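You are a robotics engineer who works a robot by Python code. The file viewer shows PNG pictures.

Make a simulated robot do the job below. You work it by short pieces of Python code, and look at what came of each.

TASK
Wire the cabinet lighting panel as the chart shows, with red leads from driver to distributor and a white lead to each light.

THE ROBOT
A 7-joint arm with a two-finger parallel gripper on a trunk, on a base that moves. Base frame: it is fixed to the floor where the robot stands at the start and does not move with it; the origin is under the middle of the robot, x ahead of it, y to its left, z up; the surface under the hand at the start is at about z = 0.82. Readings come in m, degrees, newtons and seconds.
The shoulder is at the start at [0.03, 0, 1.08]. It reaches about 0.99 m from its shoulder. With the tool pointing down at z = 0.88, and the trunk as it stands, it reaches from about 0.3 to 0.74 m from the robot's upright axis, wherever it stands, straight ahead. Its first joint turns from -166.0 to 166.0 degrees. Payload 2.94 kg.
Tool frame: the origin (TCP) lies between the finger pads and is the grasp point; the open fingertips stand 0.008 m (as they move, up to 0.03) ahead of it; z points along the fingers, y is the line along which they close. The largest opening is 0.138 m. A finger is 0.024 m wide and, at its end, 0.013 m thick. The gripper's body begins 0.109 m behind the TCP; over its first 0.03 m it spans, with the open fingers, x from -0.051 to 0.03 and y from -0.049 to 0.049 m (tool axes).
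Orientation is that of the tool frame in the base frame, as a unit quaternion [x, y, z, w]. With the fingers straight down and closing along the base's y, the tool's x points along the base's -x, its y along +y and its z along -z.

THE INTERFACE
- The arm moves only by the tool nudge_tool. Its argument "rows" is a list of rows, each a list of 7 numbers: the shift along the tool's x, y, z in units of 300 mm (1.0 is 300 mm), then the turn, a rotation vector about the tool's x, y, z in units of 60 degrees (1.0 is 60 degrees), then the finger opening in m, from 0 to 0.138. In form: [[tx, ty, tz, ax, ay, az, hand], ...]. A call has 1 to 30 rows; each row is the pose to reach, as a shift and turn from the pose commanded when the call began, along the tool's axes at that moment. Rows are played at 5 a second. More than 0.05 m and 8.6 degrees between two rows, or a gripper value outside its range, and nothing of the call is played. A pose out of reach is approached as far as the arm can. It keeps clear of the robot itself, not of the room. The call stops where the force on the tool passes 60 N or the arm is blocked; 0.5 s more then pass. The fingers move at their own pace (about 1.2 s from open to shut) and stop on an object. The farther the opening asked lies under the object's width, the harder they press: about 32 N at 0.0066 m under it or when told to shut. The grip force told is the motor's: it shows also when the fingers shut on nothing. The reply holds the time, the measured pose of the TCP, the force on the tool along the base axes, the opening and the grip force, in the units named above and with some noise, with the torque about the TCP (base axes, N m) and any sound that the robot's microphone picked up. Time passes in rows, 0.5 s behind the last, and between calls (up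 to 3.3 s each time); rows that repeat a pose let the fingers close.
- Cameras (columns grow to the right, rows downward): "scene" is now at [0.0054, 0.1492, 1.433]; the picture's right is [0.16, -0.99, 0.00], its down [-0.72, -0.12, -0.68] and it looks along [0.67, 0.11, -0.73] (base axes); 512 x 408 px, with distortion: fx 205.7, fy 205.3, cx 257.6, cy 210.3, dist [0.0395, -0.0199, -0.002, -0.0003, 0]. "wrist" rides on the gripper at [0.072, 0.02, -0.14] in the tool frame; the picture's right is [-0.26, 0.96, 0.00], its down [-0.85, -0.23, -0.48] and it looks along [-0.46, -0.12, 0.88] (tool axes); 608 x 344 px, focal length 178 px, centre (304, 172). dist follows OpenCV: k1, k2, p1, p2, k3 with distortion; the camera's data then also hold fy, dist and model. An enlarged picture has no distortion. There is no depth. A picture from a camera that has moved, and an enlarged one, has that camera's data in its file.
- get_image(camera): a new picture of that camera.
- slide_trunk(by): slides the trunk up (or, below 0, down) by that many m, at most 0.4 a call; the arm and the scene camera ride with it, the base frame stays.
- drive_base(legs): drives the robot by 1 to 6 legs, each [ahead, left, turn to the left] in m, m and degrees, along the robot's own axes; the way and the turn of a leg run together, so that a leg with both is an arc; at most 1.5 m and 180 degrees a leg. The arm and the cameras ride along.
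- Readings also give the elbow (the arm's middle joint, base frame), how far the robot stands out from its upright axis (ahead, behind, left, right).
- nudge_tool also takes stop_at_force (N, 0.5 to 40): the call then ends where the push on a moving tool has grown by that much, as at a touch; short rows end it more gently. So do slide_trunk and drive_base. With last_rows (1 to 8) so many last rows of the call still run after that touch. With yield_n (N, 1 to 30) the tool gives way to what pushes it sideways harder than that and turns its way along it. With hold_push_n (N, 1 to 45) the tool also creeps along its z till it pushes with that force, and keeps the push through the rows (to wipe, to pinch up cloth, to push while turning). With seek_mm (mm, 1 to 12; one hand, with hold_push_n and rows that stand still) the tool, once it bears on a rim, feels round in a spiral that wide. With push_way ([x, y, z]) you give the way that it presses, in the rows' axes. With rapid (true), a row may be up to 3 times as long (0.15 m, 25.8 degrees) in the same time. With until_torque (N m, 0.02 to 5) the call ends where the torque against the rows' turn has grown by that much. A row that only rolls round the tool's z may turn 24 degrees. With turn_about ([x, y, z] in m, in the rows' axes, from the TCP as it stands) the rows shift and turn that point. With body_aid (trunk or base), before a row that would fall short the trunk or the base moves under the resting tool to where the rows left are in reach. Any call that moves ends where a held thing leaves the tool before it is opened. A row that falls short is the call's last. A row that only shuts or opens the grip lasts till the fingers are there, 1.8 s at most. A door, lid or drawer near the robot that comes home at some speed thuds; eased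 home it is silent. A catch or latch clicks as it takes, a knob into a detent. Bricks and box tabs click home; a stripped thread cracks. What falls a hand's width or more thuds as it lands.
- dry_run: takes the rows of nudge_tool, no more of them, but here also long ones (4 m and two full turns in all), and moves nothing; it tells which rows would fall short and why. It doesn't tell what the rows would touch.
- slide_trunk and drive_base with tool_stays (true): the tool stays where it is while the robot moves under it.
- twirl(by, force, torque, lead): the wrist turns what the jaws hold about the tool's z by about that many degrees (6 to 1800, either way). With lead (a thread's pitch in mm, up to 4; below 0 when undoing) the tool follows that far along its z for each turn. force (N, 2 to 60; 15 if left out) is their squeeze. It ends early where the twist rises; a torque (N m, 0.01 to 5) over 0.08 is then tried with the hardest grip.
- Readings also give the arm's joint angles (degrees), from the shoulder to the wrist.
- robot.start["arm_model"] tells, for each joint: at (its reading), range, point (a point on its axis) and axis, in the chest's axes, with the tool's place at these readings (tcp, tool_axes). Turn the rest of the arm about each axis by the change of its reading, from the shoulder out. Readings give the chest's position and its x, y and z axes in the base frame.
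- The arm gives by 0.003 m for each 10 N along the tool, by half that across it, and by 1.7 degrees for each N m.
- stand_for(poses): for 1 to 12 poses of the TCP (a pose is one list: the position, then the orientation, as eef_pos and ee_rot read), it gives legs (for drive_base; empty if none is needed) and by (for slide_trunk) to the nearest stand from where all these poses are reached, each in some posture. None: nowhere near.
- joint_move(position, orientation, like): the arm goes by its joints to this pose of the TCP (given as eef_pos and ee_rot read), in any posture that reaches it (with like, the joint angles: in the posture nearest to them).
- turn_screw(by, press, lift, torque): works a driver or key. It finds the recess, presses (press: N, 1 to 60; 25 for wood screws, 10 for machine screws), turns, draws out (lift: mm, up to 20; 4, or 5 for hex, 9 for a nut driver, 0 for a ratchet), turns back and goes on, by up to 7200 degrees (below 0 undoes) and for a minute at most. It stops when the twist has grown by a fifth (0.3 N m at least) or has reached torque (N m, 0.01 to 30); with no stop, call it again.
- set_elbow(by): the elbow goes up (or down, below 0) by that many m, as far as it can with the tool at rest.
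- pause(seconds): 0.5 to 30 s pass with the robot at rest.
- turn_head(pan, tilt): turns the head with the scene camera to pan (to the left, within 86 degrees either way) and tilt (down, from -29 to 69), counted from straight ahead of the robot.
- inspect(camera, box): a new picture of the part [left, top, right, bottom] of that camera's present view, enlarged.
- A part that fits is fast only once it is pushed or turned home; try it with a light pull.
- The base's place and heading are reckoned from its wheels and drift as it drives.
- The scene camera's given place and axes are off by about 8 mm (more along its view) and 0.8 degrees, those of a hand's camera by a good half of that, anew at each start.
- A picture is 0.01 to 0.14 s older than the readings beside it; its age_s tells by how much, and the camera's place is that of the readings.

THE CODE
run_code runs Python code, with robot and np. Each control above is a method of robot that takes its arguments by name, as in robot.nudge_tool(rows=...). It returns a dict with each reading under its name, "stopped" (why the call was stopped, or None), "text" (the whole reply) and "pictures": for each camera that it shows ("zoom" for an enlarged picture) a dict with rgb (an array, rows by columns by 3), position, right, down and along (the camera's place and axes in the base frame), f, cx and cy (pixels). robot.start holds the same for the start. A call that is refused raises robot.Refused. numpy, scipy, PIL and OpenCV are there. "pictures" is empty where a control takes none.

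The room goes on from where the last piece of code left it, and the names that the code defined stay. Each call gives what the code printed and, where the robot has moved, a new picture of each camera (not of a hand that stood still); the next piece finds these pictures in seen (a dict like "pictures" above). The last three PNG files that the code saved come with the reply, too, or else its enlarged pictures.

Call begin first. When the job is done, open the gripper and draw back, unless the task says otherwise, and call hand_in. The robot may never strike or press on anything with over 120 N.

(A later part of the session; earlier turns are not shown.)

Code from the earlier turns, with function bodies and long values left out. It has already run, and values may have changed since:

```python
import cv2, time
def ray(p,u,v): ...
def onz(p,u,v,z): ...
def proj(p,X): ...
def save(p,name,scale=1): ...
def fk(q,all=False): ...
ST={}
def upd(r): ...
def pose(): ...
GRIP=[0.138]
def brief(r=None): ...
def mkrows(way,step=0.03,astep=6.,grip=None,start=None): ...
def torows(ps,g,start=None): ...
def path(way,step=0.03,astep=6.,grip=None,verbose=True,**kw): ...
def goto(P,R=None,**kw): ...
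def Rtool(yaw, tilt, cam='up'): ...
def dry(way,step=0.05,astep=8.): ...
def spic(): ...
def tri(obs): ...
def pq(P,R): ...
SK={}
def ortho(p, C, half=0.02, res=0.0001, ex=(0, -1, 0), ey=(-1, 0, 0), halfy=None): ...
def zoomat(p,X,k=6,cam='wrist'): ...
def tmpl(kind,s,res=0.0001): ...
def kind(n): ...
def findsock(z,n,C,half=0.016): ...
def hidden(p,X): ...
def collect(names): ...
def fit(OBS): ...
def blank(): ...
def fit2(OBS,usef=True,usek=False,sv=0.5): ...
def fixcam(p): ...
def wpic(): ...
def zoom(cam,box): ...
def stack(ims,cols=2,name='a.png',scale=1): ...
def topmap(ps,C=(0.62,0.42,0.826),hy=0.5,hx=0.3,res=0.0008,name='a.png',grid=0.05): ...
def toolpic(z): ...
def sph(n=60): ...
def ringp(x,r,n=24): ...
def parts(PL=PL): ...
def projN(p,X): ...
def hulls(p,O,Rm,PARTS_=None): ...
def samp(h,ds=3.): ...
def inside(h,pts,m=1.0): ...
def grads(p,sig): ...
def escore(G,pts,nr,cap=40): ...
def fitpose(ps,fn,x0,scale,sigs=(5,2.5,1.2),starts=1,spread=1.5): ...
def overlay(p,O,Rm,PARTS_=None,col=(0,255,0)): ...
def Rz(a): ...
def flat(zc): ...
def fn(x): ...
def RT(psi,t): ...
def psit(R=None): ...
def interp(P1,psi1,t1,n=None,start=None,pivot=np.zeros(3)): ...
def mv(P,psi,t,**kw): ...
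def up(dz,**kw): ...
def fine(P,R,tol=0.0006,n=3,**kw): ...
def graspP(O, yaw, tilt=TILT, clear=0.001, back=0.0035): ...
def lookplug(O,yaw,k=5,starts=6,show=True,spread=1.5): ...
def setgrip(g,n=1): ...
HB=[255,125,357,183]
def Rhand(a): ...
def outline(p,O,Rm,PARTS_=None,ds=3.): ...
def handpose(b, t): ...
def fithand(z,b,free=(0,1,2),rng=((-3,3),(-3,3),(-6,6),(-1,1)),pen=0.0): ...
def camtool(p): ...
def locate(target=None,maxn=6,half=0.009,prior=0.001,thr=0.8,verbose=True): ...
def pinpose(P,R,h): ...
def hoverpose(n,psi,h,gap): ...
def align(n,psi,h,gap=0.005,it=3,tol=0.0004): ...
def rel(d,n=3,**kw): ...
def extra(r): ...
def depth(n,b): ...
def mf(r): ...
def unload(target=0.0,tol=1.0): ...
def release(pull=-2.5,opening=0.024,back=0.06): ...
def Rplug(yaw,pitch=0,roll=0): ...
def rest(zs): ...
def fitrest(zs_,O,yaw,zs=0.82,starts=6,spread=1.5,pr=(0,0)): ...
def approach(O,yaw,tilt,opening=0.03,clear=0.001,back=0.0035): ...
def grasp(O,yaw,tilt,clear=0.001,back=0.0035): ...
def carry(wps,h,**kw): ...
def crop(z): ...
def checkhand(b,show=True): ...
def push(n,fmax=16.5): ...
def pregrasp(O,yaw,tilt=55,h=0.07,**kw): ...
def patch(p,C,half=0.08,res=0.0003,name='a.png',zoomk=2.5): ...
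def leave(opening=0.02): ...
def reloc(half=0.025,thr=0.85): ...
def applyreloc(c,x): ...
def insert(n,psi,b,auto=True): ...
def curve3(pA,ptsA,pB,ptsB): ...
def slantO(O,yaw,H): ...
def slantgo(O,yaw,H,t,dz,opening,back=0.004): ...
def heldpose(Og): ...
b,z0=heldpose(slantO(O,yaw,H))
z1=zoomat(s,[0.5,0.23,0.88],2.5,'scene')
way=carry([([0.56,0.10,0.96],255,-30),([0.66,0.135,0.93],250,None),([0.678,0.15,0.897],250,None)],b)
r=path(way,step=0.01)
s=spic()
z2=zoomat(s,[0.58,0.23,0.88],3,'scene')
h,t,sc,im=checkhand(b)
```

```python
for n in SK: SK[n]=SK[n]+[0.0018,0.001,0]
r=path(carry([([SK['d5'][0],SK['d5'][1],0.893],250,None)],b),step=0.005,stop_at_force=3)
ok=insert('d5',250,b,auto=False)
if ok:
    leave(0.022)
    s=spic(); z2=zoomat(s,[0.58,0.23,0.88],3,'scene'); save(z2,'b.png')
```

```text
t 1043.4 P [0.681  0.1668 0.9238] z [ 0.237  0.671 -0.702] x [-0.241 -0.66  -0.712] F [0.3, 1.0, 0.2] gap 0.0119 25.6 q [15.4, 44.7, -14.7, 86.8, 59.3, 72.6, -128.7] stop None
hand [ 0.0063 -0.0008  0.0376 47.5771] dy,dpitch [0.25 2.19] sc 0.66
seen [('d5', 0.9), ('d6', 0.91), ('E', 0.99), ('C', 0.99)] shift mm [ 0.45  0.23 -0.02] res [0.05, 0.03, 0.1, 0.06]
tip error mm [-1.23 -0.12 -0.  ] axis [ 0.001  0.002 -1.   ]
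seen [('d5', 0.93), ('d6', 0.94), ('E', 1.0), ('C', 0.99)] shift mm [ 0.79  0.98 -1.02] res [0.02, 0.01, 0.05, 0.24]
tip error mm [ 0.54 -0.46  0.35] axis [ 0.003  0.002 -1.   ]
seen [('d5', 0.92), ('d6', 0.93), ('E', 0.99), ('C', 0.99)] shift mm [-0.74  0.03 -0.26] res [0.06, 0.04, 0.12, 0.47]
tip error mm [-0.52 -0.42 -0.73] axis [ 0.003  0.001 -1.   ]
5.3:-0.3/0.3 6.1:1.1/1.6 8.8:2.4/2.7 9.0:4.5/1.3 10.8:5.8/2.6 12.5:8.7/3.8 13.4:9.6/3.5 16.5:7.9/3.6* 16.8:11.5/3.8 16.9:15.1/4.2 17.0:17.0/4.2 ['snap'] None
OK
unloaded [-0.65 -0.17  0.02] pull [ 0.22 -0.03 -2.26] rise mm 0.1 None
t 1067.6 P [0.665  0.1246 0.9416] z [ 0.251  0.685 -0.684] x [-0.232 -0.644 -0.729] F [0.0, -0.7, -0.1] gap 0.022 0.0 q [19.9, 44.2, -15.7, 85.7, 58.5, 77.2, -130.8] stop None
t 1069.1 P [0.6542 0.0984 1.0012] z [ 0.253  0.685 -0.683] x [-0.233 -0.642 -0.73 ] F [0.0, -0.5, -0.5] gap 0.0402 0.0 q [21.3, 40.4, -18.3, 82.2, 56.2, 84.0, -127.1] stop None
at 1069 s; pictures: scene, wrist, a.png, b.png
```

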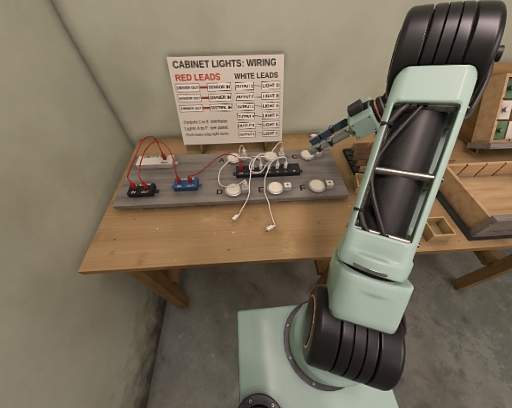

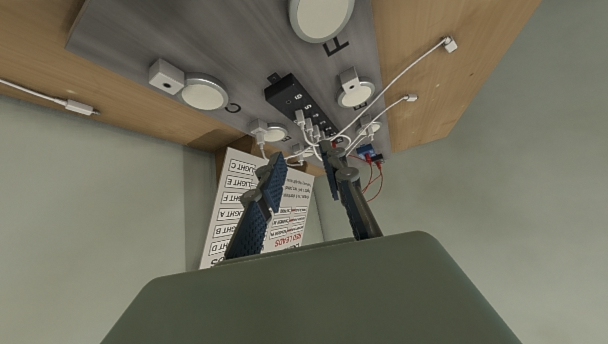

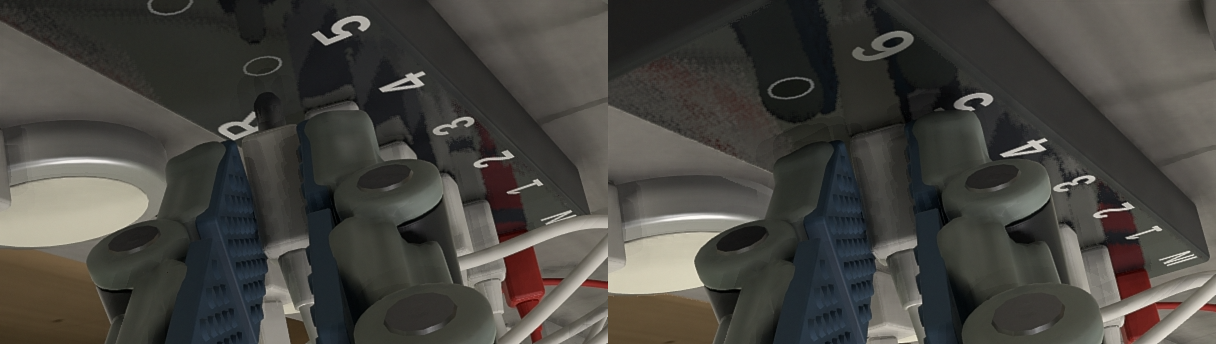

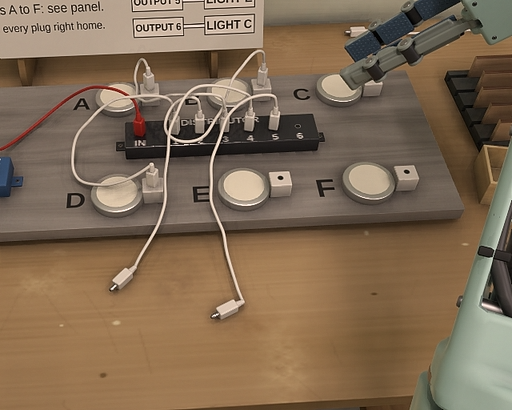

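```python
mv([0.62,0.08,1.08],180,0,grip=0.1)
r=upd(robot.drive_base(legs=[[0.09,0,0]])); print(r['robot x, y, heading'],r['stopped'],r['chest position'])
mv([0.78,0.04,1.05],180,-30)
pW1=wpic(); zW1=zoom('wrist',[130,60,430,230])
mv([0.80,-0.08,1.03],180,-30)
pW2=wpic(); zW2=zoom('wrist',[200,60,500,230])
mv([0.80,0.05,1.20],70,55)
pW3=wpic(); save(pW3,'b.png',1.5)
# plane sweep on the wall's texture
def wallpatch(p,x):
    im=ortho(p,[x,-0.03,0.92],0.10,0.001,ex=(-0.042,-1,0),ey=(0,0,-1),halfy=0.06).astype(np.float32).mean(2)
    return cv2.GaussianBlur(im,(0,0),1.5)-cv2.GaussianBlur(im,(0,0),10)
print([(round(x,3),round(float(np.corrcoef(wallpatch(zW1,x).ravel(),wallpatch(zW2,x).ravel())[0,1]),2)) for x in np.arange(0.97,1.08,0.005)])
stack([zW1,zW2])
```

```text
t 1072.7 P [0.6202 0.0803 1.0783] z [-0.004  0.004 -1.   ] x [-1.    -0.     0.004] F [0.3, -0.4, 0.2] gap 0.0999 0.1 q [-13.2, 30.5, -44.5, 77.8, 21.2, 80.4, -31.4] stop None
[0.1712, 0.2318, -0.6] None [0.1713, 0.2287, 1.08]
t 1075.7 P [0.7815 0.04   1.0497] z [ 0.499  0.    -0.867] x [-0.867  0.006 -0.499] F [0.1, -0.9, -0.3] gap 0.0999 0.0 q [-6.4, 23.1, -37.0, 96.5, 39.9, 43.1, -49.9] stop None
t 1077.2 P [ 0.7999 -0.0809  1.0306] z [ 0.502  0.    -0.865] x [-0.865 -0.008 -0.502] F [-0.7, -0.1, 0.9] gap 0.0999 0.1 q [10.9, 35.9, -34.2, 80.5, 48.6, 52.1, -62.1] stop None
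!! stopped: None err 0.1374 87.1
t 1079.6 P [ 0.799  -0.0333  1.0907] z [-0.011 -0.    -1.   ] x [-0.771  0.636  0.008] F [-0.1, -0.4, 0.3] gap 0.0999 0.1 q [19.0, 63.2, -46.1, 10.1, 42.7, 110.1, 12.0] stop None
[(np.float64(0.97), -0.01), (np.float64(0.975), -0.01), (np.float64(0.98), -0.0), (np.float64(0.985), -0.01), (np.float64(0.99), -0.01), (np.float64(0.995), -0.01), (np.float64(1.0), -0.01), (np.float64(1.005), -0.01), (np.float64(1.01), -0.01), (np.float64(1.015), -0.0), (np.float64(1.02), -0.0), (np.float64(1.025), -0.0), (np.float64(1.03), 0.0), (np.float64(1.035), 0.0), (np.float64(1.04), 0.0), (np.float64(1.045), 0.01), (np.float64(1.05), 0.01), (np.float64(1.055), 0.01), (np.float64(1.06), 0.02), (np.float64(1.065), 0.08), (np.float64(1.07), 0.14), (np.float64(1.075), 0.16), (np.float64(1.08), 0.18)]
at 1080 s; pictures: scene, wrist, b.png, a.png
```

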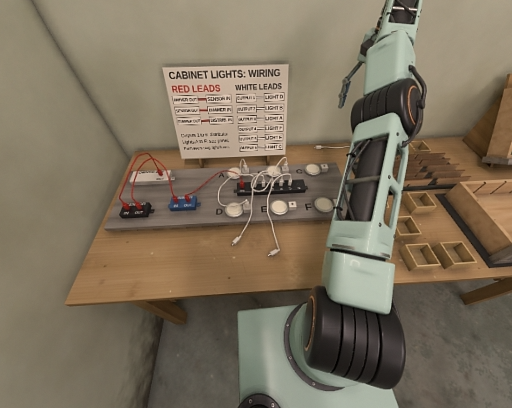

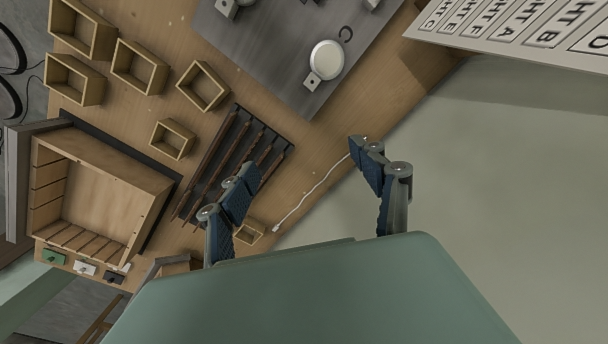

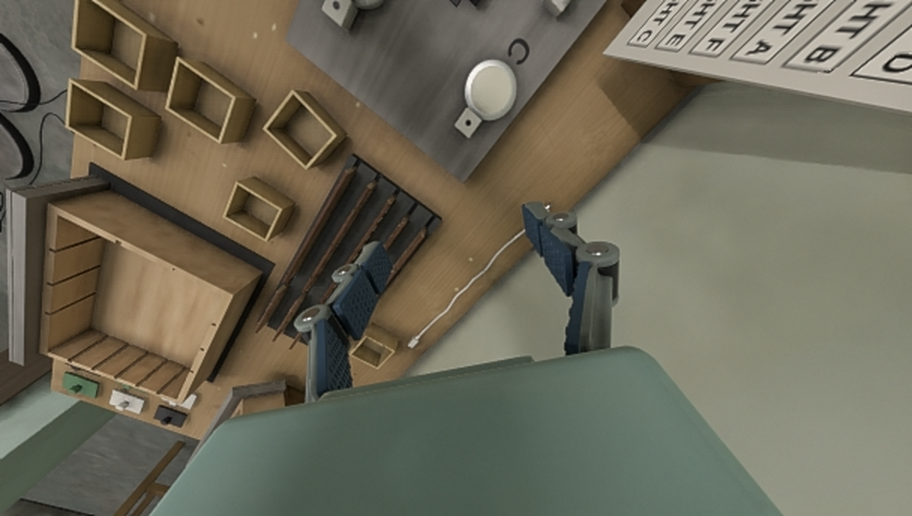

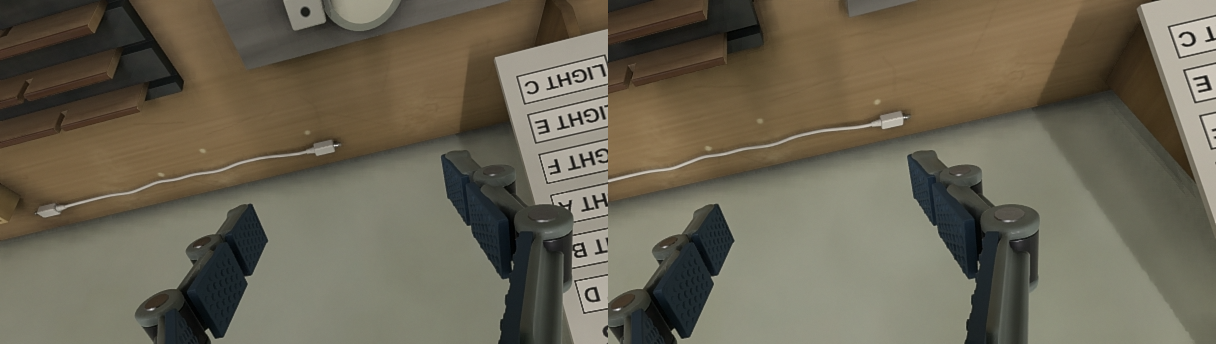

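```python
mv([0.78,-0.02,1.03],140,-15)
p=wpic(); z=zoomat(p,[0.95,0.0,0.826],3)
topmap([z],C=(0.95,-0.01,0.82),hy=0.10,hx=0.05,res=0.00025,name='a.png',grid=0.01)
O,yaw,im=lookplug(np.array([0.95,0.008,0.826]),88,k=6,show=False,spread=2)
SH=np.array(ST['chest position'])+[0.03,0,0]
for t in (45,55,60): print(t,[(H,round(float(np.linalg.norm(graspP(slantO(O,yaw,H),H,t)-RT(H,t)[:,2]*0.272-SH)),3)) for H in (20,25,30,35,40,45)])
```

```text
t 1081.0 P [ 0.7805 -0.0199  1.0313] z [ 0.203 -0.162 -0.966] x [-0.742  0.618 -0.26 ] F [-0.6, 0.3, 0.1] gap 0.0999 0.1 q [-10.9, 41.4, -53.7, 76.4, 34.4, 63.1, -3.5] stop None
plug [0.9502 0.0084 0.826 ] 86.1 score 0.58
45 [(20, 0.632), (25, 0.646), (30, 0.662), (35, 0.678), (40, 0.695), (45, 0.713)]
55 [(20, 0.615), (25, 0.632), (30, 0.65), (35, 0.669), (40, 0.689), (45, 0.71)]
60 [(20, 0.61), (25, 0.628), (30, 0.647), (35, 0.668), (40, 0.689), (45, 0.71)]
at 1081 s; pictures: scene, wrist, a.png
```

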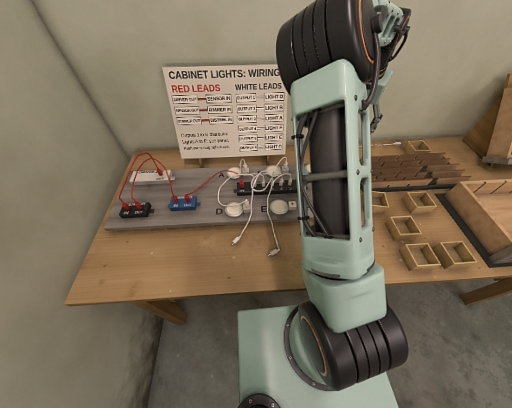

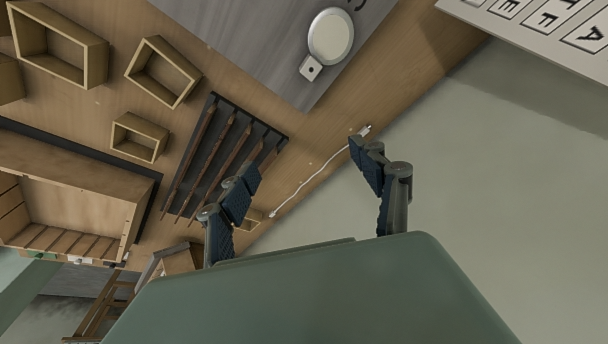

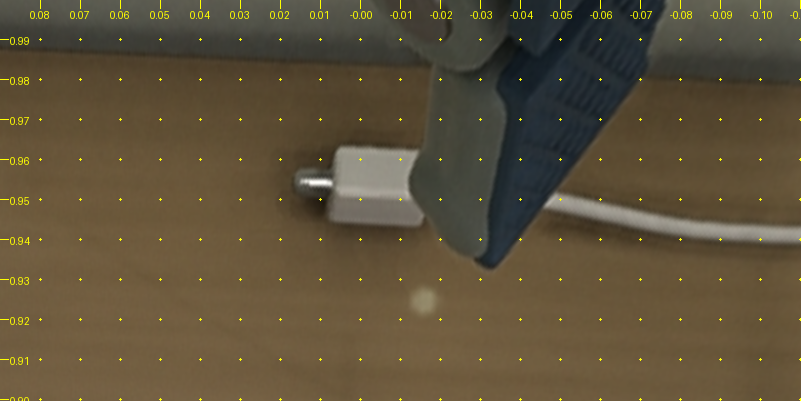

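```python
H=36; T=50
def diagP(O,yaw,H,t,ds=-0.001):
    c=np.array(O)-Rz(yaw)[:,0]*0.012
    return graspP(c+Rz(H)[:,0]*(0.024*np.cos(np.radians(t))+ds),H,t,back=0.0)
G=diagP(O,yaw,H,T)
mv([0.72,0.0,1.04],130,-10,grip=0.04); 
way=interp([0.76,0.0,1.02],60,35); dry(way); r=path(way,step=0.02)
way=interp(G+[-0.015,0,0.06],H,T); dry(way+[(G,RT(H,T))])
r=path(way,step=0.015); print(ST['elbow'])
O,yaw,im0=lookplug(O,yaw,k=5,spread=1.5,starts=6)
```

```text
t 1082.2 P [ 0.7196 -0.0004  1.0399] z [ 0.111 -0.129 -0.985] x [-0.632  0.756 -0.17 ] F [-0.8, -0.5, 0.1] gap 0.0399 0.3 q [-17.1, 36.4, -58.4, 84.5, 30.3, 66.7, 6.1] stop None
every row is in reach
t 1085.9 P [0.7598 0.0013 1.0212] z [ 0.286  0.492 -0.822] x [0.409 0.713 0.57 ] F [0.7, 0.0, 0.9] gap 0.0398 0.1 q [10.9, 48.9, -47.8, 69.0, 65.7, 93.2, 60.1] stop None
every row is in reach
t 1089.6 P [ 0.9223 -0.0126  0.9079] z [ 0.622  0.45  -0.641] x [0.521 0.374 0.768] F [0.6, 0.1, 0.6] gap 0.0398 0.1 q [17.4, 67.3, -35.8, 54.9, 89.3, 72.0, 74.9] stop None
[0.5216, 0.0996, 1.1927]
plug [0.9483 0.0082 0.826 ] 86.5 score 0.69
at 1090 s; pictures: scene, wrist, a.png
```

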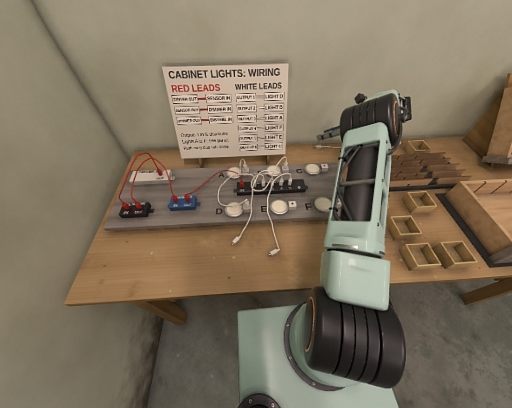

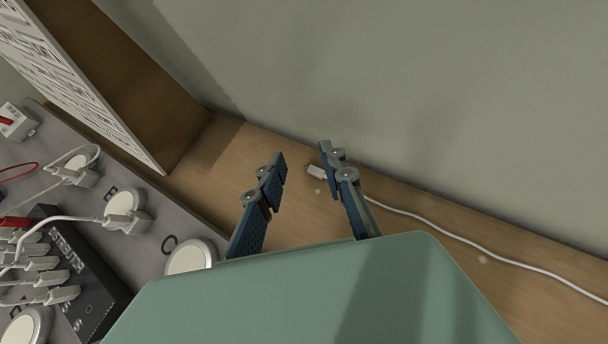

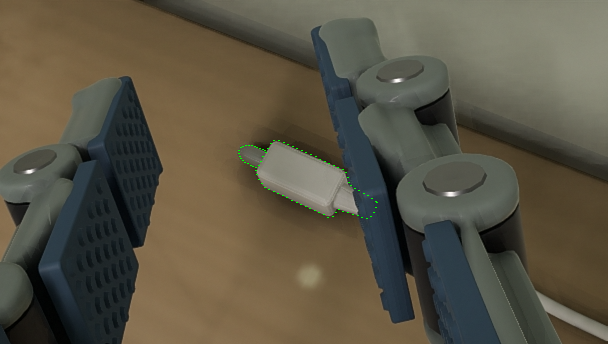

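```python
G=diagP(O,yaw,H,T,0.0005)+[0,0,0.001]; R=RT(H,T)
r=goto(G+[-0.003,0,0.02],R,grip=0.031,step=0.004,stop_at_force=2.5)
O,yaw,im0=lookplug(O,yaw,k=6,spread=0.7,starts=3,show=False)
G=diagP(O,yaw,H,T,0.0005)+[0,0,0.001]
r=goto(G+[0,0,0.012],R,step=0.002,stop_at_force=2.5)
r=goto(G,R,step=0.002,stop_at_force=2.5); print(pose()[0]-G); rel([0,0,0],2)
ims=[im0,zoom('wrist',HB)]
for g in (0.022,0.012):
    setgrip(g,3); print(ST['finger_gap'],ST['finger_force'],ST['contact_force']); ims.append(zoom('wrist',HB))
stack(ims)
```

```text
t 1092.2 P [ 0.9347 -0.0112  0.8684] z [ 0.622  0.45  -0.641] x [0.521 0.374 0.768] F [0.7, 0.8, 0.0] gap 0.0308 0.0 q [18.1, 72.7, -35.7, 50.1, 91.5, 70.5, 74.9] stop None
plug [0.949 0.008 0.826] 86.6 score 0.7
t 1093.3 P [ 0.937  -0.0119  0.862 ] z [ 0.617  0.456 -0.642] x [0.517 0.38  0.767] F [0.1, 0.4, -0.6] gap 0.0308 0.1 q [18.7, 74.2, -35.3, 47.8, 91.3, 70.5, 75.3] stop None
t 1095.0 P [ 0.9372 -0.0122  0.8477] z [ 0.617  0.448 -0.647] x [0.521 0.383 0.762] F [-0.1, 0.1, 0.3] gap 0.0308 0.1 q [18.7, 75.0, -34.8, 48.2, 91.6, 69.3, 74.4] stop None
[-0.0001 -0.0002 -0.0017]
0.0255 12.5 [1.2, -0.5, 1.1]
0.0255 30.2 [0.4, 0.4, 0.7]
at 1098 s; pictures: scene, wrist, a.png
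```

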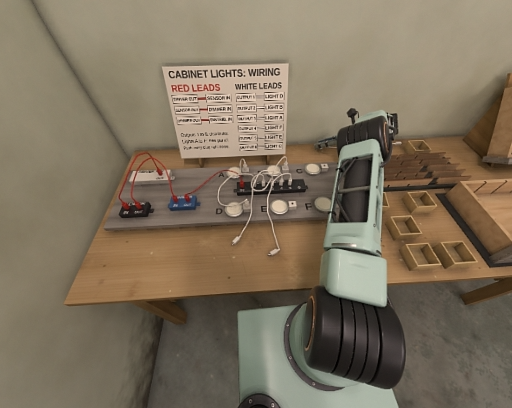

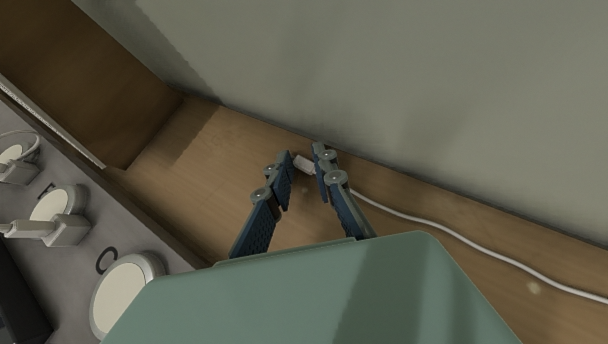

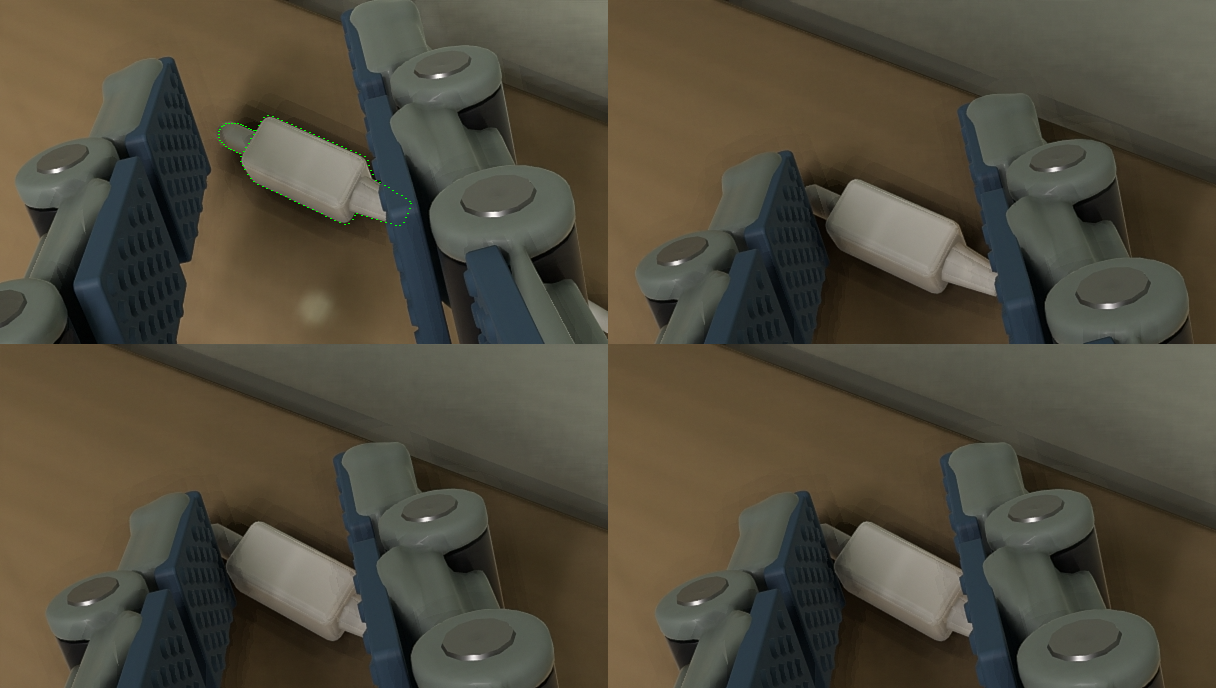

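```python
P,R=pose(); cpl=np.array(O)-Rz(yaw)[:,0]*0.012; hd=np.r_[R.T@(cpl-P),0]; print(hd)
way=carry([(cpl+[-0.004,0,0.004],36,50),([0.90,0.04,0.834],32,45),([0.862,0.08,0.834],26,44),([0.868,0.07,0.831],22,44)],hd); dry(way)
r=path(way,step=0.005,stop_at_force=3)
r=path(carry([([0.868,0.07,0.8265],22,44)],hd),step=0.0015,stop_at_force=2.5)
za=zoom('wrist',HB)
setgrip(0.036,3); zb=zoom('wrist',HB)
up(0.04,step=0.005,stop_at_force=3)
O,yaw,im=lookplug(np.array([0.871,0.081,0.826]),78,k=5,spread=2.5,starts=8,show=False); stack([za,zb,im])
```

```text
[-0.0105 -0.0007  0.0246  0.    ]
every row is in reach
t 1105.0 P [0.8604 0.0644 0.8555] z [ 0.643  0.254 -0.722] x [0.672 0.264 0.691] F [0.5, 0.0, 0.4] gap 0.0255 30.5 q [-1.0, 54.5, -37.9, 93.1, 99.9, 53.4, 64.4] stop None
t 1106.1 P [0.859  0.0663 0.8508] z [ 0.648  0.263 -0.715] x [0.662 0.27  0.7  ] F [-0.7, -0.3, 0.1] gap 0.0255 30.8 q [-0.7, 54.8, -37.4, 93.4, 100.9, 53.5, 62.7] stop None
t 1109.3 P [0.8594 0.0663 0.8918] z [ 0.647  0.261 -0.716] x [0.663 0.271 0.698] F [0.4, -0.4, -0.7] gap 0.0358 0.1 q [-1.7, 50.4, -38.9, 93.7, 96.0, 53.7, 67.4] stop None
plug [0.8739 0.0824 0.826 ] 71.7 score 0.78
at 1109 s; pictures: scene, wrist, a.png
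```

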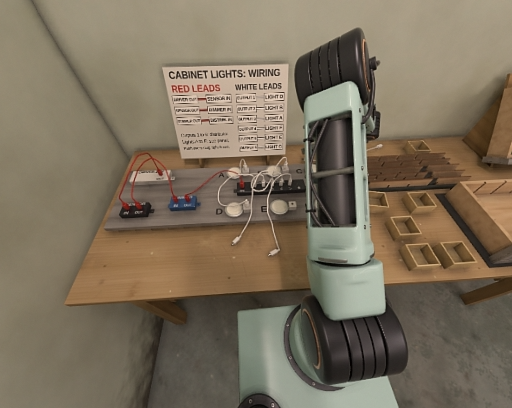

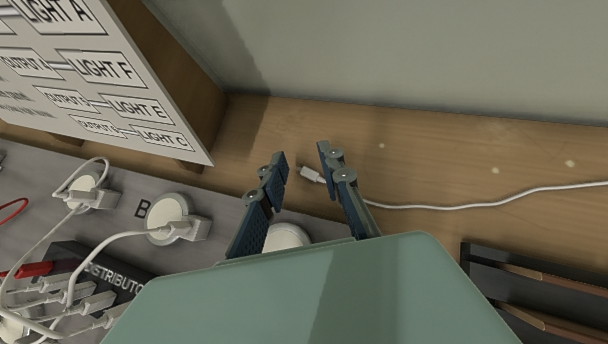

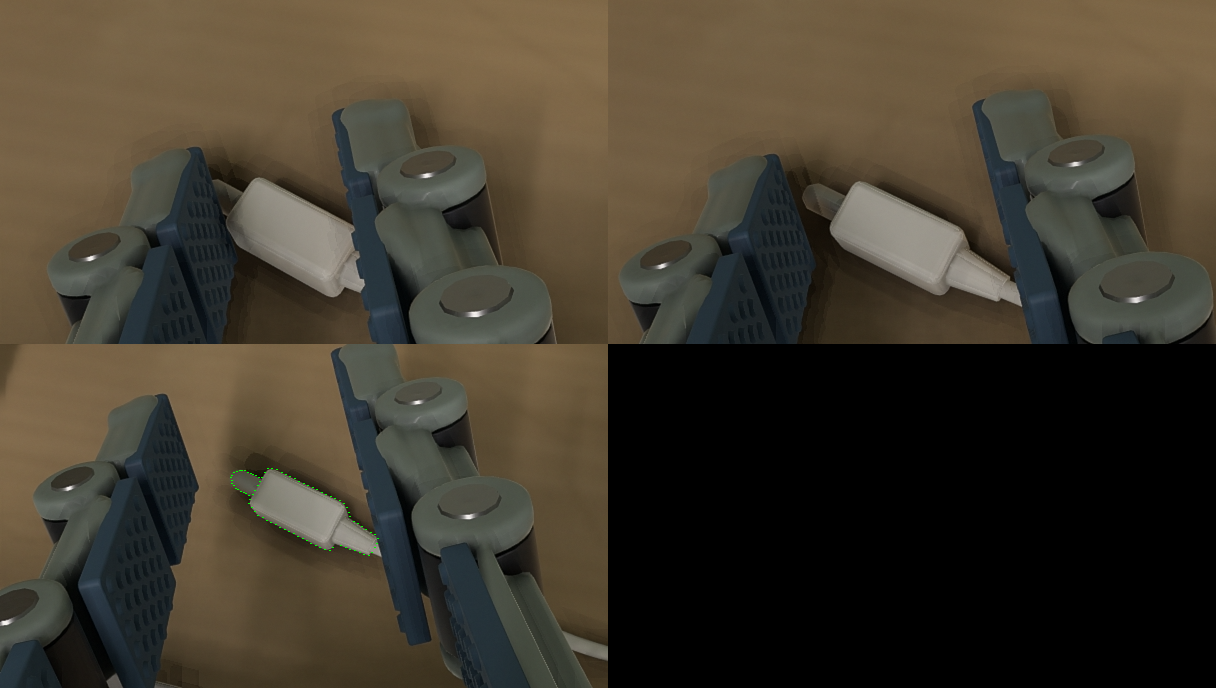

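```python
H=68; T=47
G=graspP(slantO(O,yaw,H),H,T,back=0.004)
way=interp(G+[0,0,0.045],H,T); dry(way+[(G,RT(H,T))]); r=path(way,step=0.012,astep=4)
O,yaw,im0=lookplug(O,yaw,k=6,spread=1,starts=4,show=False)
slantgo(O,yaw,H,T,0.012,0.028)
O,yaw,im1=lookplug(O,yaw,k=6,spread=0.7,starts=3,show=False)
G=graspP(slantO(O,yaw,H),H,T,back=0.004); fine(G+[0,0,0.007],RT(H,T),n=2)
r=goto(G,RT(H,T),step=0.002,stop_at_force=3); rel([0,0,0],2)
O,yaw,im1=lookplug(O,yaw,k=6,spread=0.5,starts=2,show=False)
setgrip(0.0,3)
b,z0=heldpose(slantO(O,yaw,H)); stack([im0,im1],name='b.png')
```

```text
every row is in reach
t 1113.4 P [0.8615 0.0511 0.8954] z [ 0.274  0.679 -0.681] x [0.255 0.632 0.732] F [-0.2, -1.2, 0.0] gap 0.0358 0.1 q [20.0, 72.9, -33.6, 41.5, 77.0, 92.4, 62.7] stop None
plug [0.8721 0.0831 0.826 ] 71.9 score 0.79
t 1115.1 P [0.8607 0.0523 0.8592] z [ 0.274  0.679 -0.681] x [0.255 0.632 0.732] F [-0.2, -0.4, -0.5] gap 0.028 0.1 q [20.2, 75.7, -32.5, 41.3, 77.0, 90.2, 60.8] stop None
plug [0.8737 0.0827 0.826 ] 71.9 score 0.79
t 1117.5 P [0.8629 0.0537 0.8485] z [ 0.276  0.679 -0.68 ] x [0.255 0.63  0.733] F [0.1, 0.4, -0.5] gap 0.028 0.1 q [19.7, 76.9, -34.3, 41.0, 79.0, 90.4, 60.3] stop None
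plug [0.8739 0.0819 0.826 ] 71.8 score 0.78
t 1119.8 P [0.863  0.0537 0.8487] z [ 0.282  0.677 -0.68 ] x [0.251 0.632 0.733] F [-0.1, 0.2, 1.5] gap 0.0121 31.6 q [19.5, 76.6, -34.2, 41.9, 79.1, 90.0, 59.5] stop None
b [ 0.0036 -0.0008  0.0382 42.7305] [-0.23  0.04  0.    0.  ] 0.72
at 1120 s; pictures: scene, wrist, a.png, b.png
```

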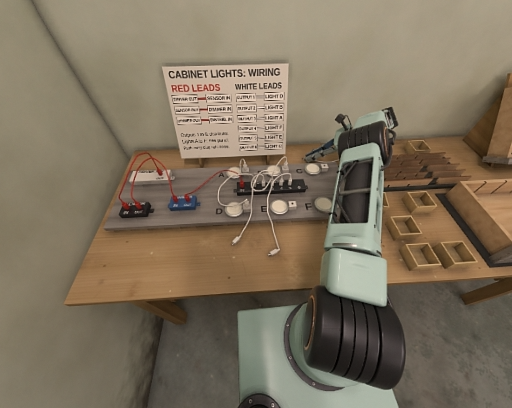

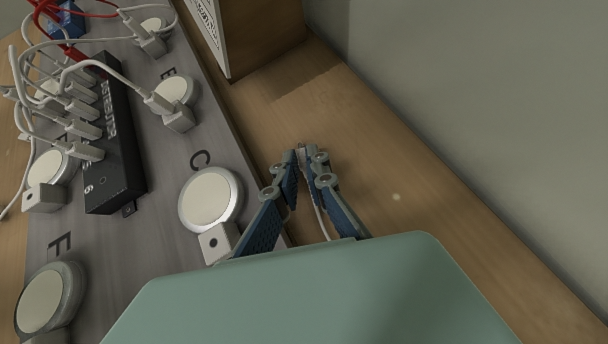

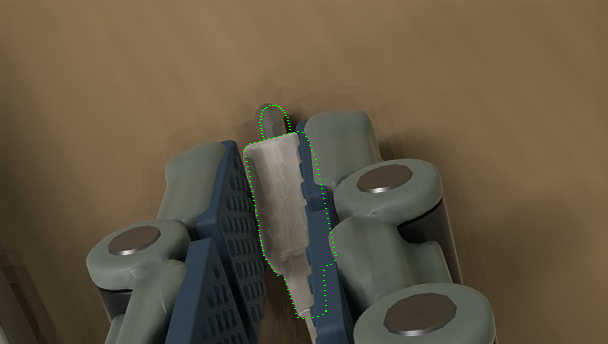

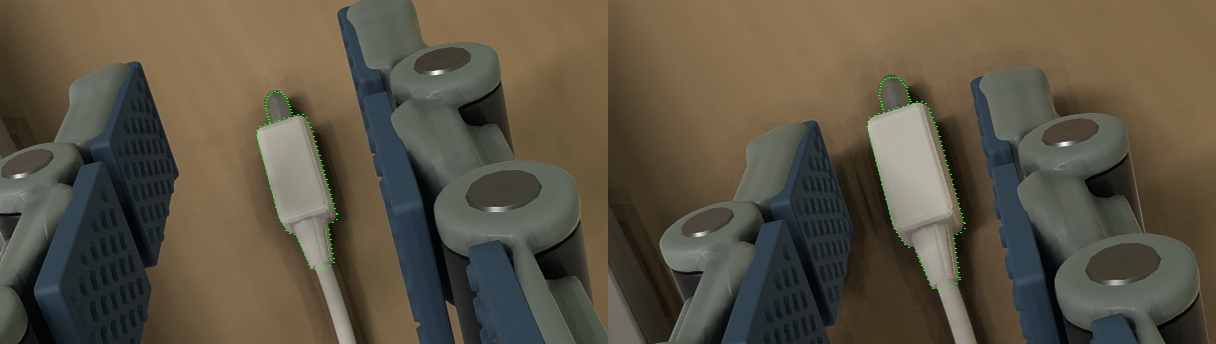

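```python
b[1]=-0.0012
way=carry([([0.875,0.085,0.87],66,47),([0.88,0.11,0.98],60,50),([0.885,0.11,1.08],56,55)],b); dry(way)
r=path(way,step=0.01); print(ST['elbow'])
s=spic(); z1=zoomat(s,[0.84,0.0,0.95],3,'scene')
r=path(carry([([0.88,0.115,1.14],55,55),([0.87,0.115,1.20],55,58),([0.84,0.11,1.26],55,58)],b),step=0.008); upd(robot.pause(seconds=1.5))
s=spic(); z2=zoomat(s,[0.82,0.03,1.05],2.3,'scene'); stack([z1,z2],name='b.png')
r=path(carry([([0.70,0.09,1.27],70,45),([0.60,0.08,1.26],85,32)],b),step=0.012)
r=upd(robot.drive_base(legs=[[-0.09,0,0]])); print(r['robot x, y, heading'],r['stopped']); brief()
```

```text
every row is in reach
t 1126.2 P [0.8674 0.0803 1.0997] z [ 0.452  0.679 -0.578] x [0.325 0.478 0.816] F [-0.3, -0.5, -0.2] gap 0.0121 32.3 q [14.6, 51.2, -36.1, 55.4, 81.0, 93.3, 76.4] stop None
[0.4858, 0.1324, 1.2838]
t 1132.5 P [0.8198 0.0817 1.2758] z [ 0.491  0.694 -0.527] x [0.299 0.434 0.85 ] F [1.0, 0.0, -0.8] gap 0.0121 31.8 q [19.1, 40.6, -35.8, 46.0, 81.9, 102.6, 91.9] stop None
t 1139.5 P [0.6002 0.0562 1.2911] z [ 0.044  0.528 -0.848] x [0.076 0.845 0.529] F [-0.5, 0.3, 0.4] gap 0.0121 31.8 q [70.9, 32.2, 65.0, 52.9, 3.5, 115.1, 86.9] stop None
[0.0809, 0.2294, -0.7] None
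t 1141.3 P [0.5107 0.0572 1.292 ] z [ 0.042  0.531 -0.846] x [0.076 0.843 0.533] F [0.0, -0.6, -0.5] gap 0.0121 32.0 q [70.6, 32.3, 64.8, 52.7, 3.5, 115.2, 86.9] stop None
at 1142 s; pictures: scene, wrist, b.png
```

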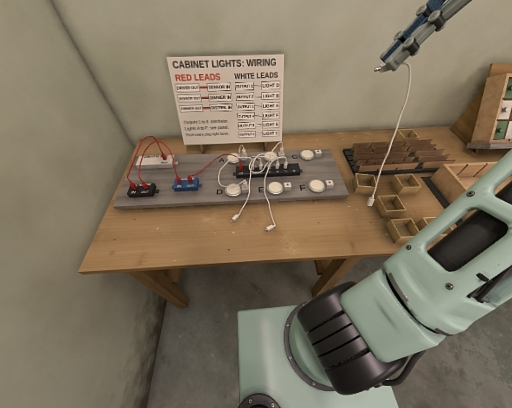

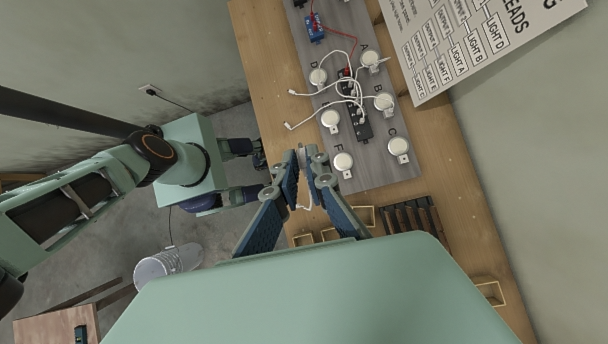

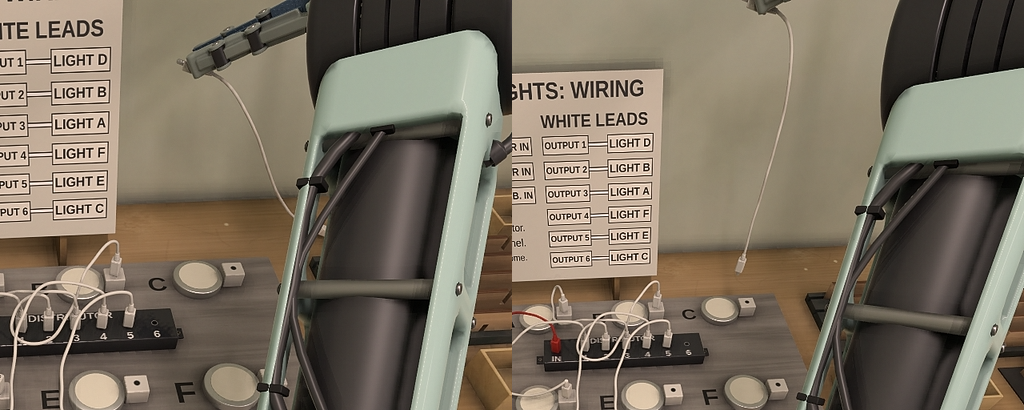

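```python
way=carry([([0.50,0.11,1.25],110,15),([0.47,0.12,1.21],180,8),([0.42,0.09,1.18],262,5),([0.40,0.08,1.15],262,5)],b)
r=path(way,step=0.012,astep=4); upd(robot.pause(seconds=2)); print(ST['elbow'])
s=spic(); z1=zoomat(s,[0.48,0.18,0.93],2,'scene'); save(z1,'a.png')
```

```text
!! stopped: None err 0.0677 74.1
t 1146.5 P [0.5095 0.0591 1.2928] z [ 0.037  0.513 -0.857] x [0.043 0.856 0.514] F [0.9, 0.4, -0.1] gap 0.0121 32.1 q [71.0, 32.7, 67.8, 52.8, 1.1, 115.3, 86.4] stop None
[0.2071, 0.0444, 1.3777]
at 1149 s; pictures: scene, wrist, a.png
```

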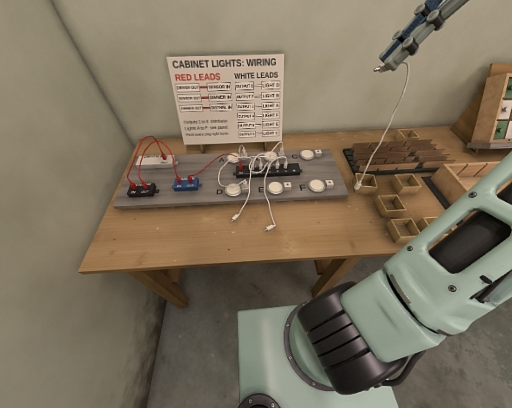

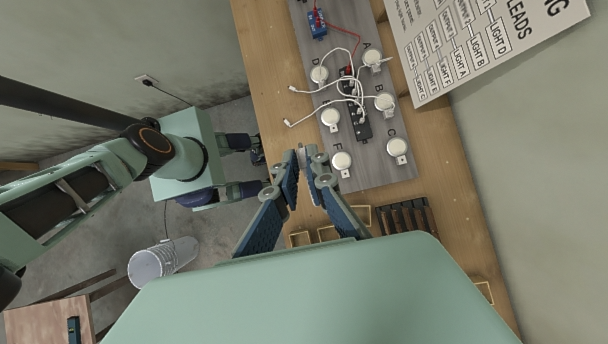

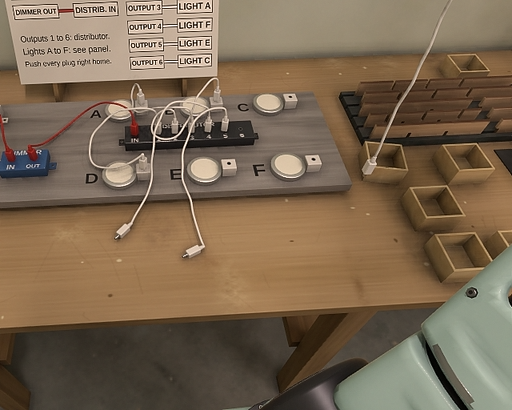

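```python
r=upd(robot.set_elbow(by=0.1)); brief(); print(ST['elbow'])
way=carry([([0.50,0.11,1.23],90,25),([0.48,0.12,1.21],120,10)],b); d=dry(way)
if 'every row' in d['text']:
    r=path(way,step=0.012,astep=4)
    way=carry([([0.47,0.12,1.20],180,5),([0.43,0.09,1.18],250,5)],b); d=dry(way)
```

```text
t 1149.4 P [0.5095 0.0594 1.2928] z [ 0.037  0.513 -0.857] x [0.043 0.856 0.514] F [0.6, 0.3, -0.3] gap 0.0121 32.1 q [71.0, 32.7, 67.7, 52.8, 1.1, 115.2, 86.4] stop None
[0.2071, 0.0444, 1.3777]
every row is in reach
t 1153.5 P [0.486  0.1127 1.2455] z [-0.092  0.152 -0.984] x [-0.49   0.854  0.177] F [0.7, 0.1, 0.6] gap 0.0121 31.6 q [76.0, 20.4, 77.1, 73.7, -11.7, 106.6, 57.9] stop None
every row is in reach
at 1154 s; pictures: scene, wrist
```

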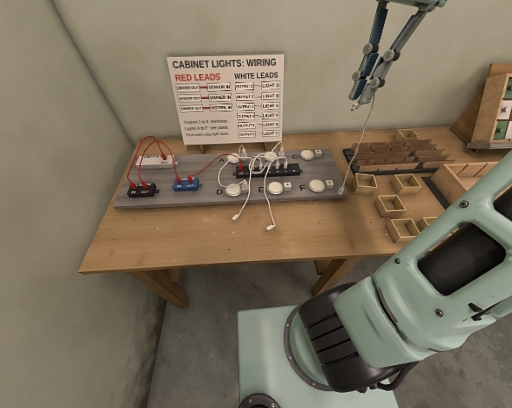

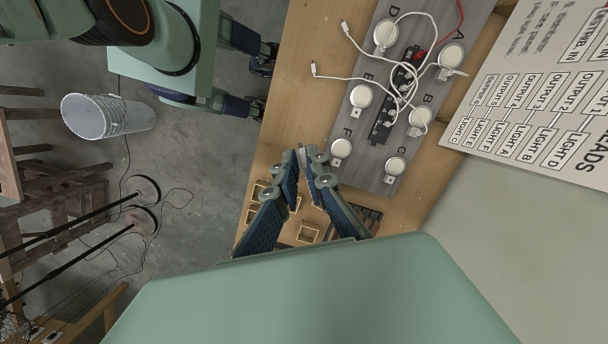

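```python
r=path(way,step=0.012,astep=4)
way=carry([([0.405,0.08,1.15],262,5)],b); dry(way); r=path(way,step=0.008); upd(robot.pause(seconds=3)); print(ST['elbow'])
s=spic(); z1=zoomat(s,[0.48,0.18,0.93],2,'scene'); save(z1,'a.png')
```

```text
t 1166.1 P [0.4307 0.0983 1.2166] z [-0.02  -0.087 -0.996] x [-0.346 -0.934  0.088] F [-0.3, 0.2, -0.4] gap 0.0121 32.1 q [100.5, 32.6, 118.0, 94.6, -33.5, 103.1, -55.5] stop None
every row is in reach
t 1168.5 P [0.4065 0.085  1.1885] z [-0.018 -0.085 -0.996] x [-0.131 -0.988  0.087] F [0.6, 1.0, -0.2] gap 0.0121 31.7 q [106.7, 37.5, 122.9, 102.7, -35.5, 100.7, -66.3] stop None
[0.078, 0.0272, 1.3796]
at 1172 s; pictures: scene, wrist, a.png
```

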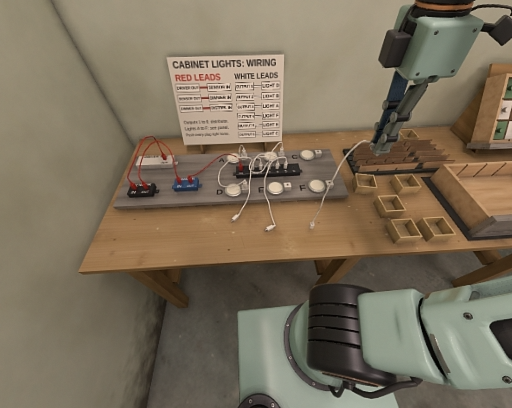

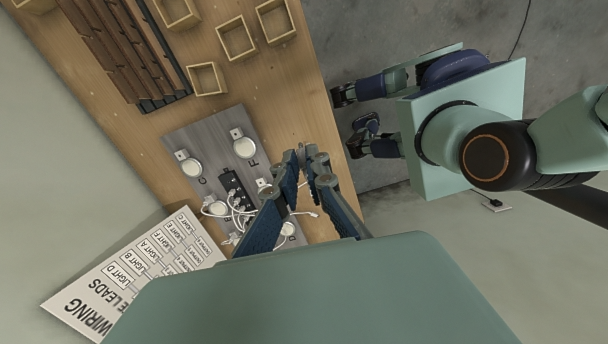

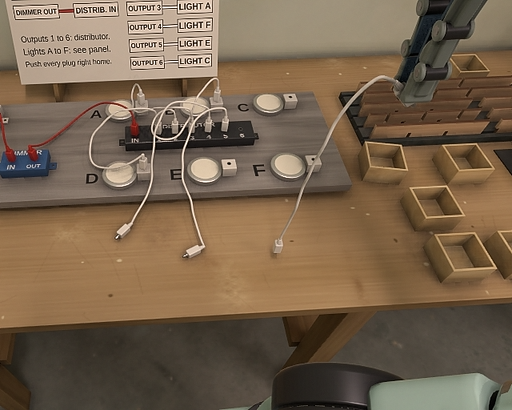

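```python
r=upd(robot.set_elbow(by=0.1)); brief()
way=carry([([0.41,0.07,1.115],262,5),([0.45,0.03,1.10],262,0),([0.53,0.0,1.055],260,-10),([0.63,0.02,0.98],255,-30)],b); dry(way); r=path(way,step=0.008); print(ST['elbow'])
s=spic(); z1=zoomat(s,[0.52,0.15,0.88],2.5,'scene')
way=carry([([0.675,0.09,0.93],250,None),([0.68,0.12,0.90],250,None)],b); dry(way); r=path(way,step=0.01); print(ST['elbow'])
s=spic(); z2=zoomat(s,[0.58,0.2,0.88],3,'scene'); stack([z1,z2],name='b.png')
p,dl,got=locate('d6',prior=0.005,half=0.014)
h,t,sc,im=checkhand(b); stack([im],1)
```

```text
t 1173.5 P [0.4064 0.0855 1.1885] z [-0.017 -0.084 -0.996] x [-0.135 -0.987  0.085] F [0.9, 0.0, -0.2] gap 0.0121 32.3 q [146.4, 15.1, 136.3, 102.7, -15.3, 88.5, -91.6] stop None
every row is in reach
!! stopped: None err 0.1209 20.5
t 1180.9 P [ 0.5316 -0.002   1.0917] z [ 0.027  0.173 -0.985] x [-0.174 -0.969 -0.175] F [-0.3, 0.2, -0.6] gap 0.0121 31.6 q [163.8, -51.1, 88.0, 84.7, 56.1, 103.8, -150.8] stop None
[0.3885, 0.2752, 1.3098]
would fall short: row 1, 2, 3, 4, 5, 6, 7, 8, 9, 10 (row 1: joint 1 at its end (1 is at the shoulder); short by 0.02 m and 4.0 degrees; another posture of the arm reaches the last pose; with body_aid the robot looks for a place from which the rows are in reach)
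!! stopped: None err 0.2311 33.5
t 1181.5 P [ 0.5366 -0.0007  1.0902] z [ 0.037  0.182 -0.983] x [-0.172 -0.967 -0.186] F [0.6, -0.4, 0.2] gap 0.0121 32.0 q [164.0, -50.9, 88.5, 84.7, 56.7, 103.7, -150.5] stop None
[0.3894, 0.2726, 1.3069]
seen [('C', 0.99), ('F', 0.99)] shift mm [0.37 0.74 0.13] res [0.11, 0.08]
hand [ 0.0041 -0.0008  0.0379 44.5969] dy,dpitch [0.44 1.87] sc 0.81
at 1182 s; pictures: scene, wrist, b.png, a.png
```

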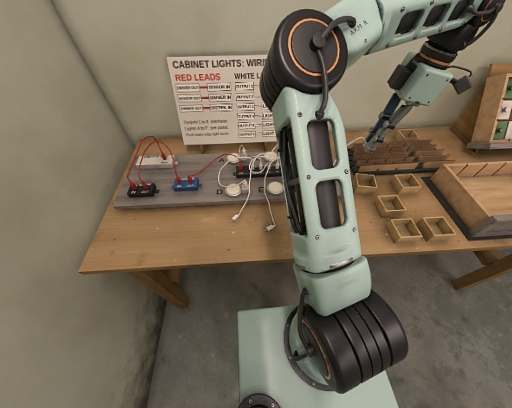

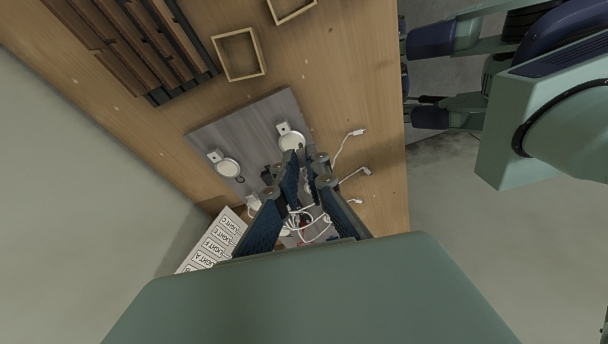

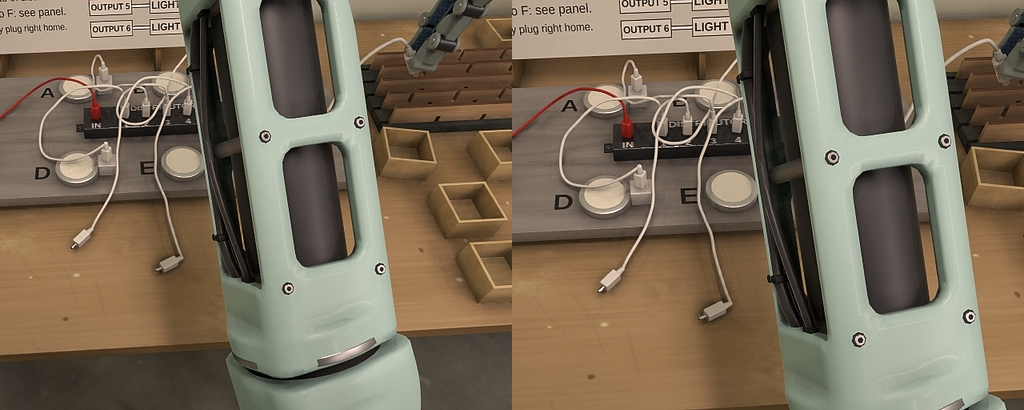

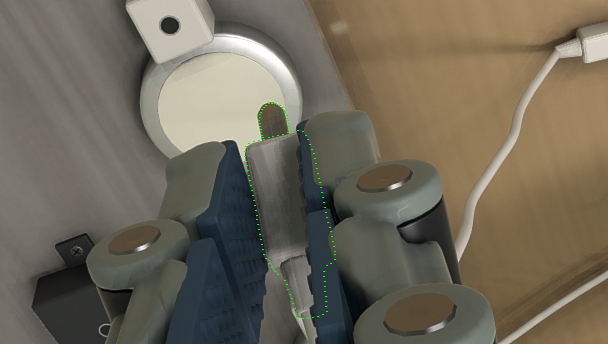

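```python
for wp in ([0.48,0.02,1.07],[0.44,0.05,1.08],[0.41,0.08,1.09]):
    way=carry([(wp,262,2)],b); d=robot.dry_run(rows=torows(mkrows(way),GRIP[0])); print(d['text'][:150])
    r=path(way,step=0.008); print(ST['elbow'])
    if ST['joint angles'][1]>3: break
```

```text
every row is in reach
t 1183.8 P [0.4795 0.0247 1.1082] z [-0.004 -0.032 -0.999] x [-0.134 -0.99   0.033] F [0.6, -0.1, 0.0] gap 0.0121 32.4 q [142.6, -43.5, 78.5, 98.9, 41.5, 89.6, -149.9] stop None
[0.3301, 0.3498, 1.3472]
every row is in reach
t 1186.0 P [0.4388 0.057  1.118 ] z [-0.004 -0.032 -0.999] x [-0.144 -0.989  0.033] F [-0.1, 0.4, -0.1] gap 0.0121 32.6 q [132.2, -43.8, 68.4, 106.5, 39.3, 90.6, -151.5] stop None
[0.2971, 0.3823, 1.3502]
every row is in reach
t 1187.7 P [0.4097 0.0834 1.1275] z [-0.004 -0.038 -0.999] x [-0.137 -0.99   0.038] F [0.5, 0.4, 0.2] gap 0.0121 32.0 q [122.8, -43.9, 60.5, 111.3, 36.2, 91.3, -151.3] stop None
[0.2681, 0.413, 1.3535]
at 1188 s; pictures: scene, wrist
```

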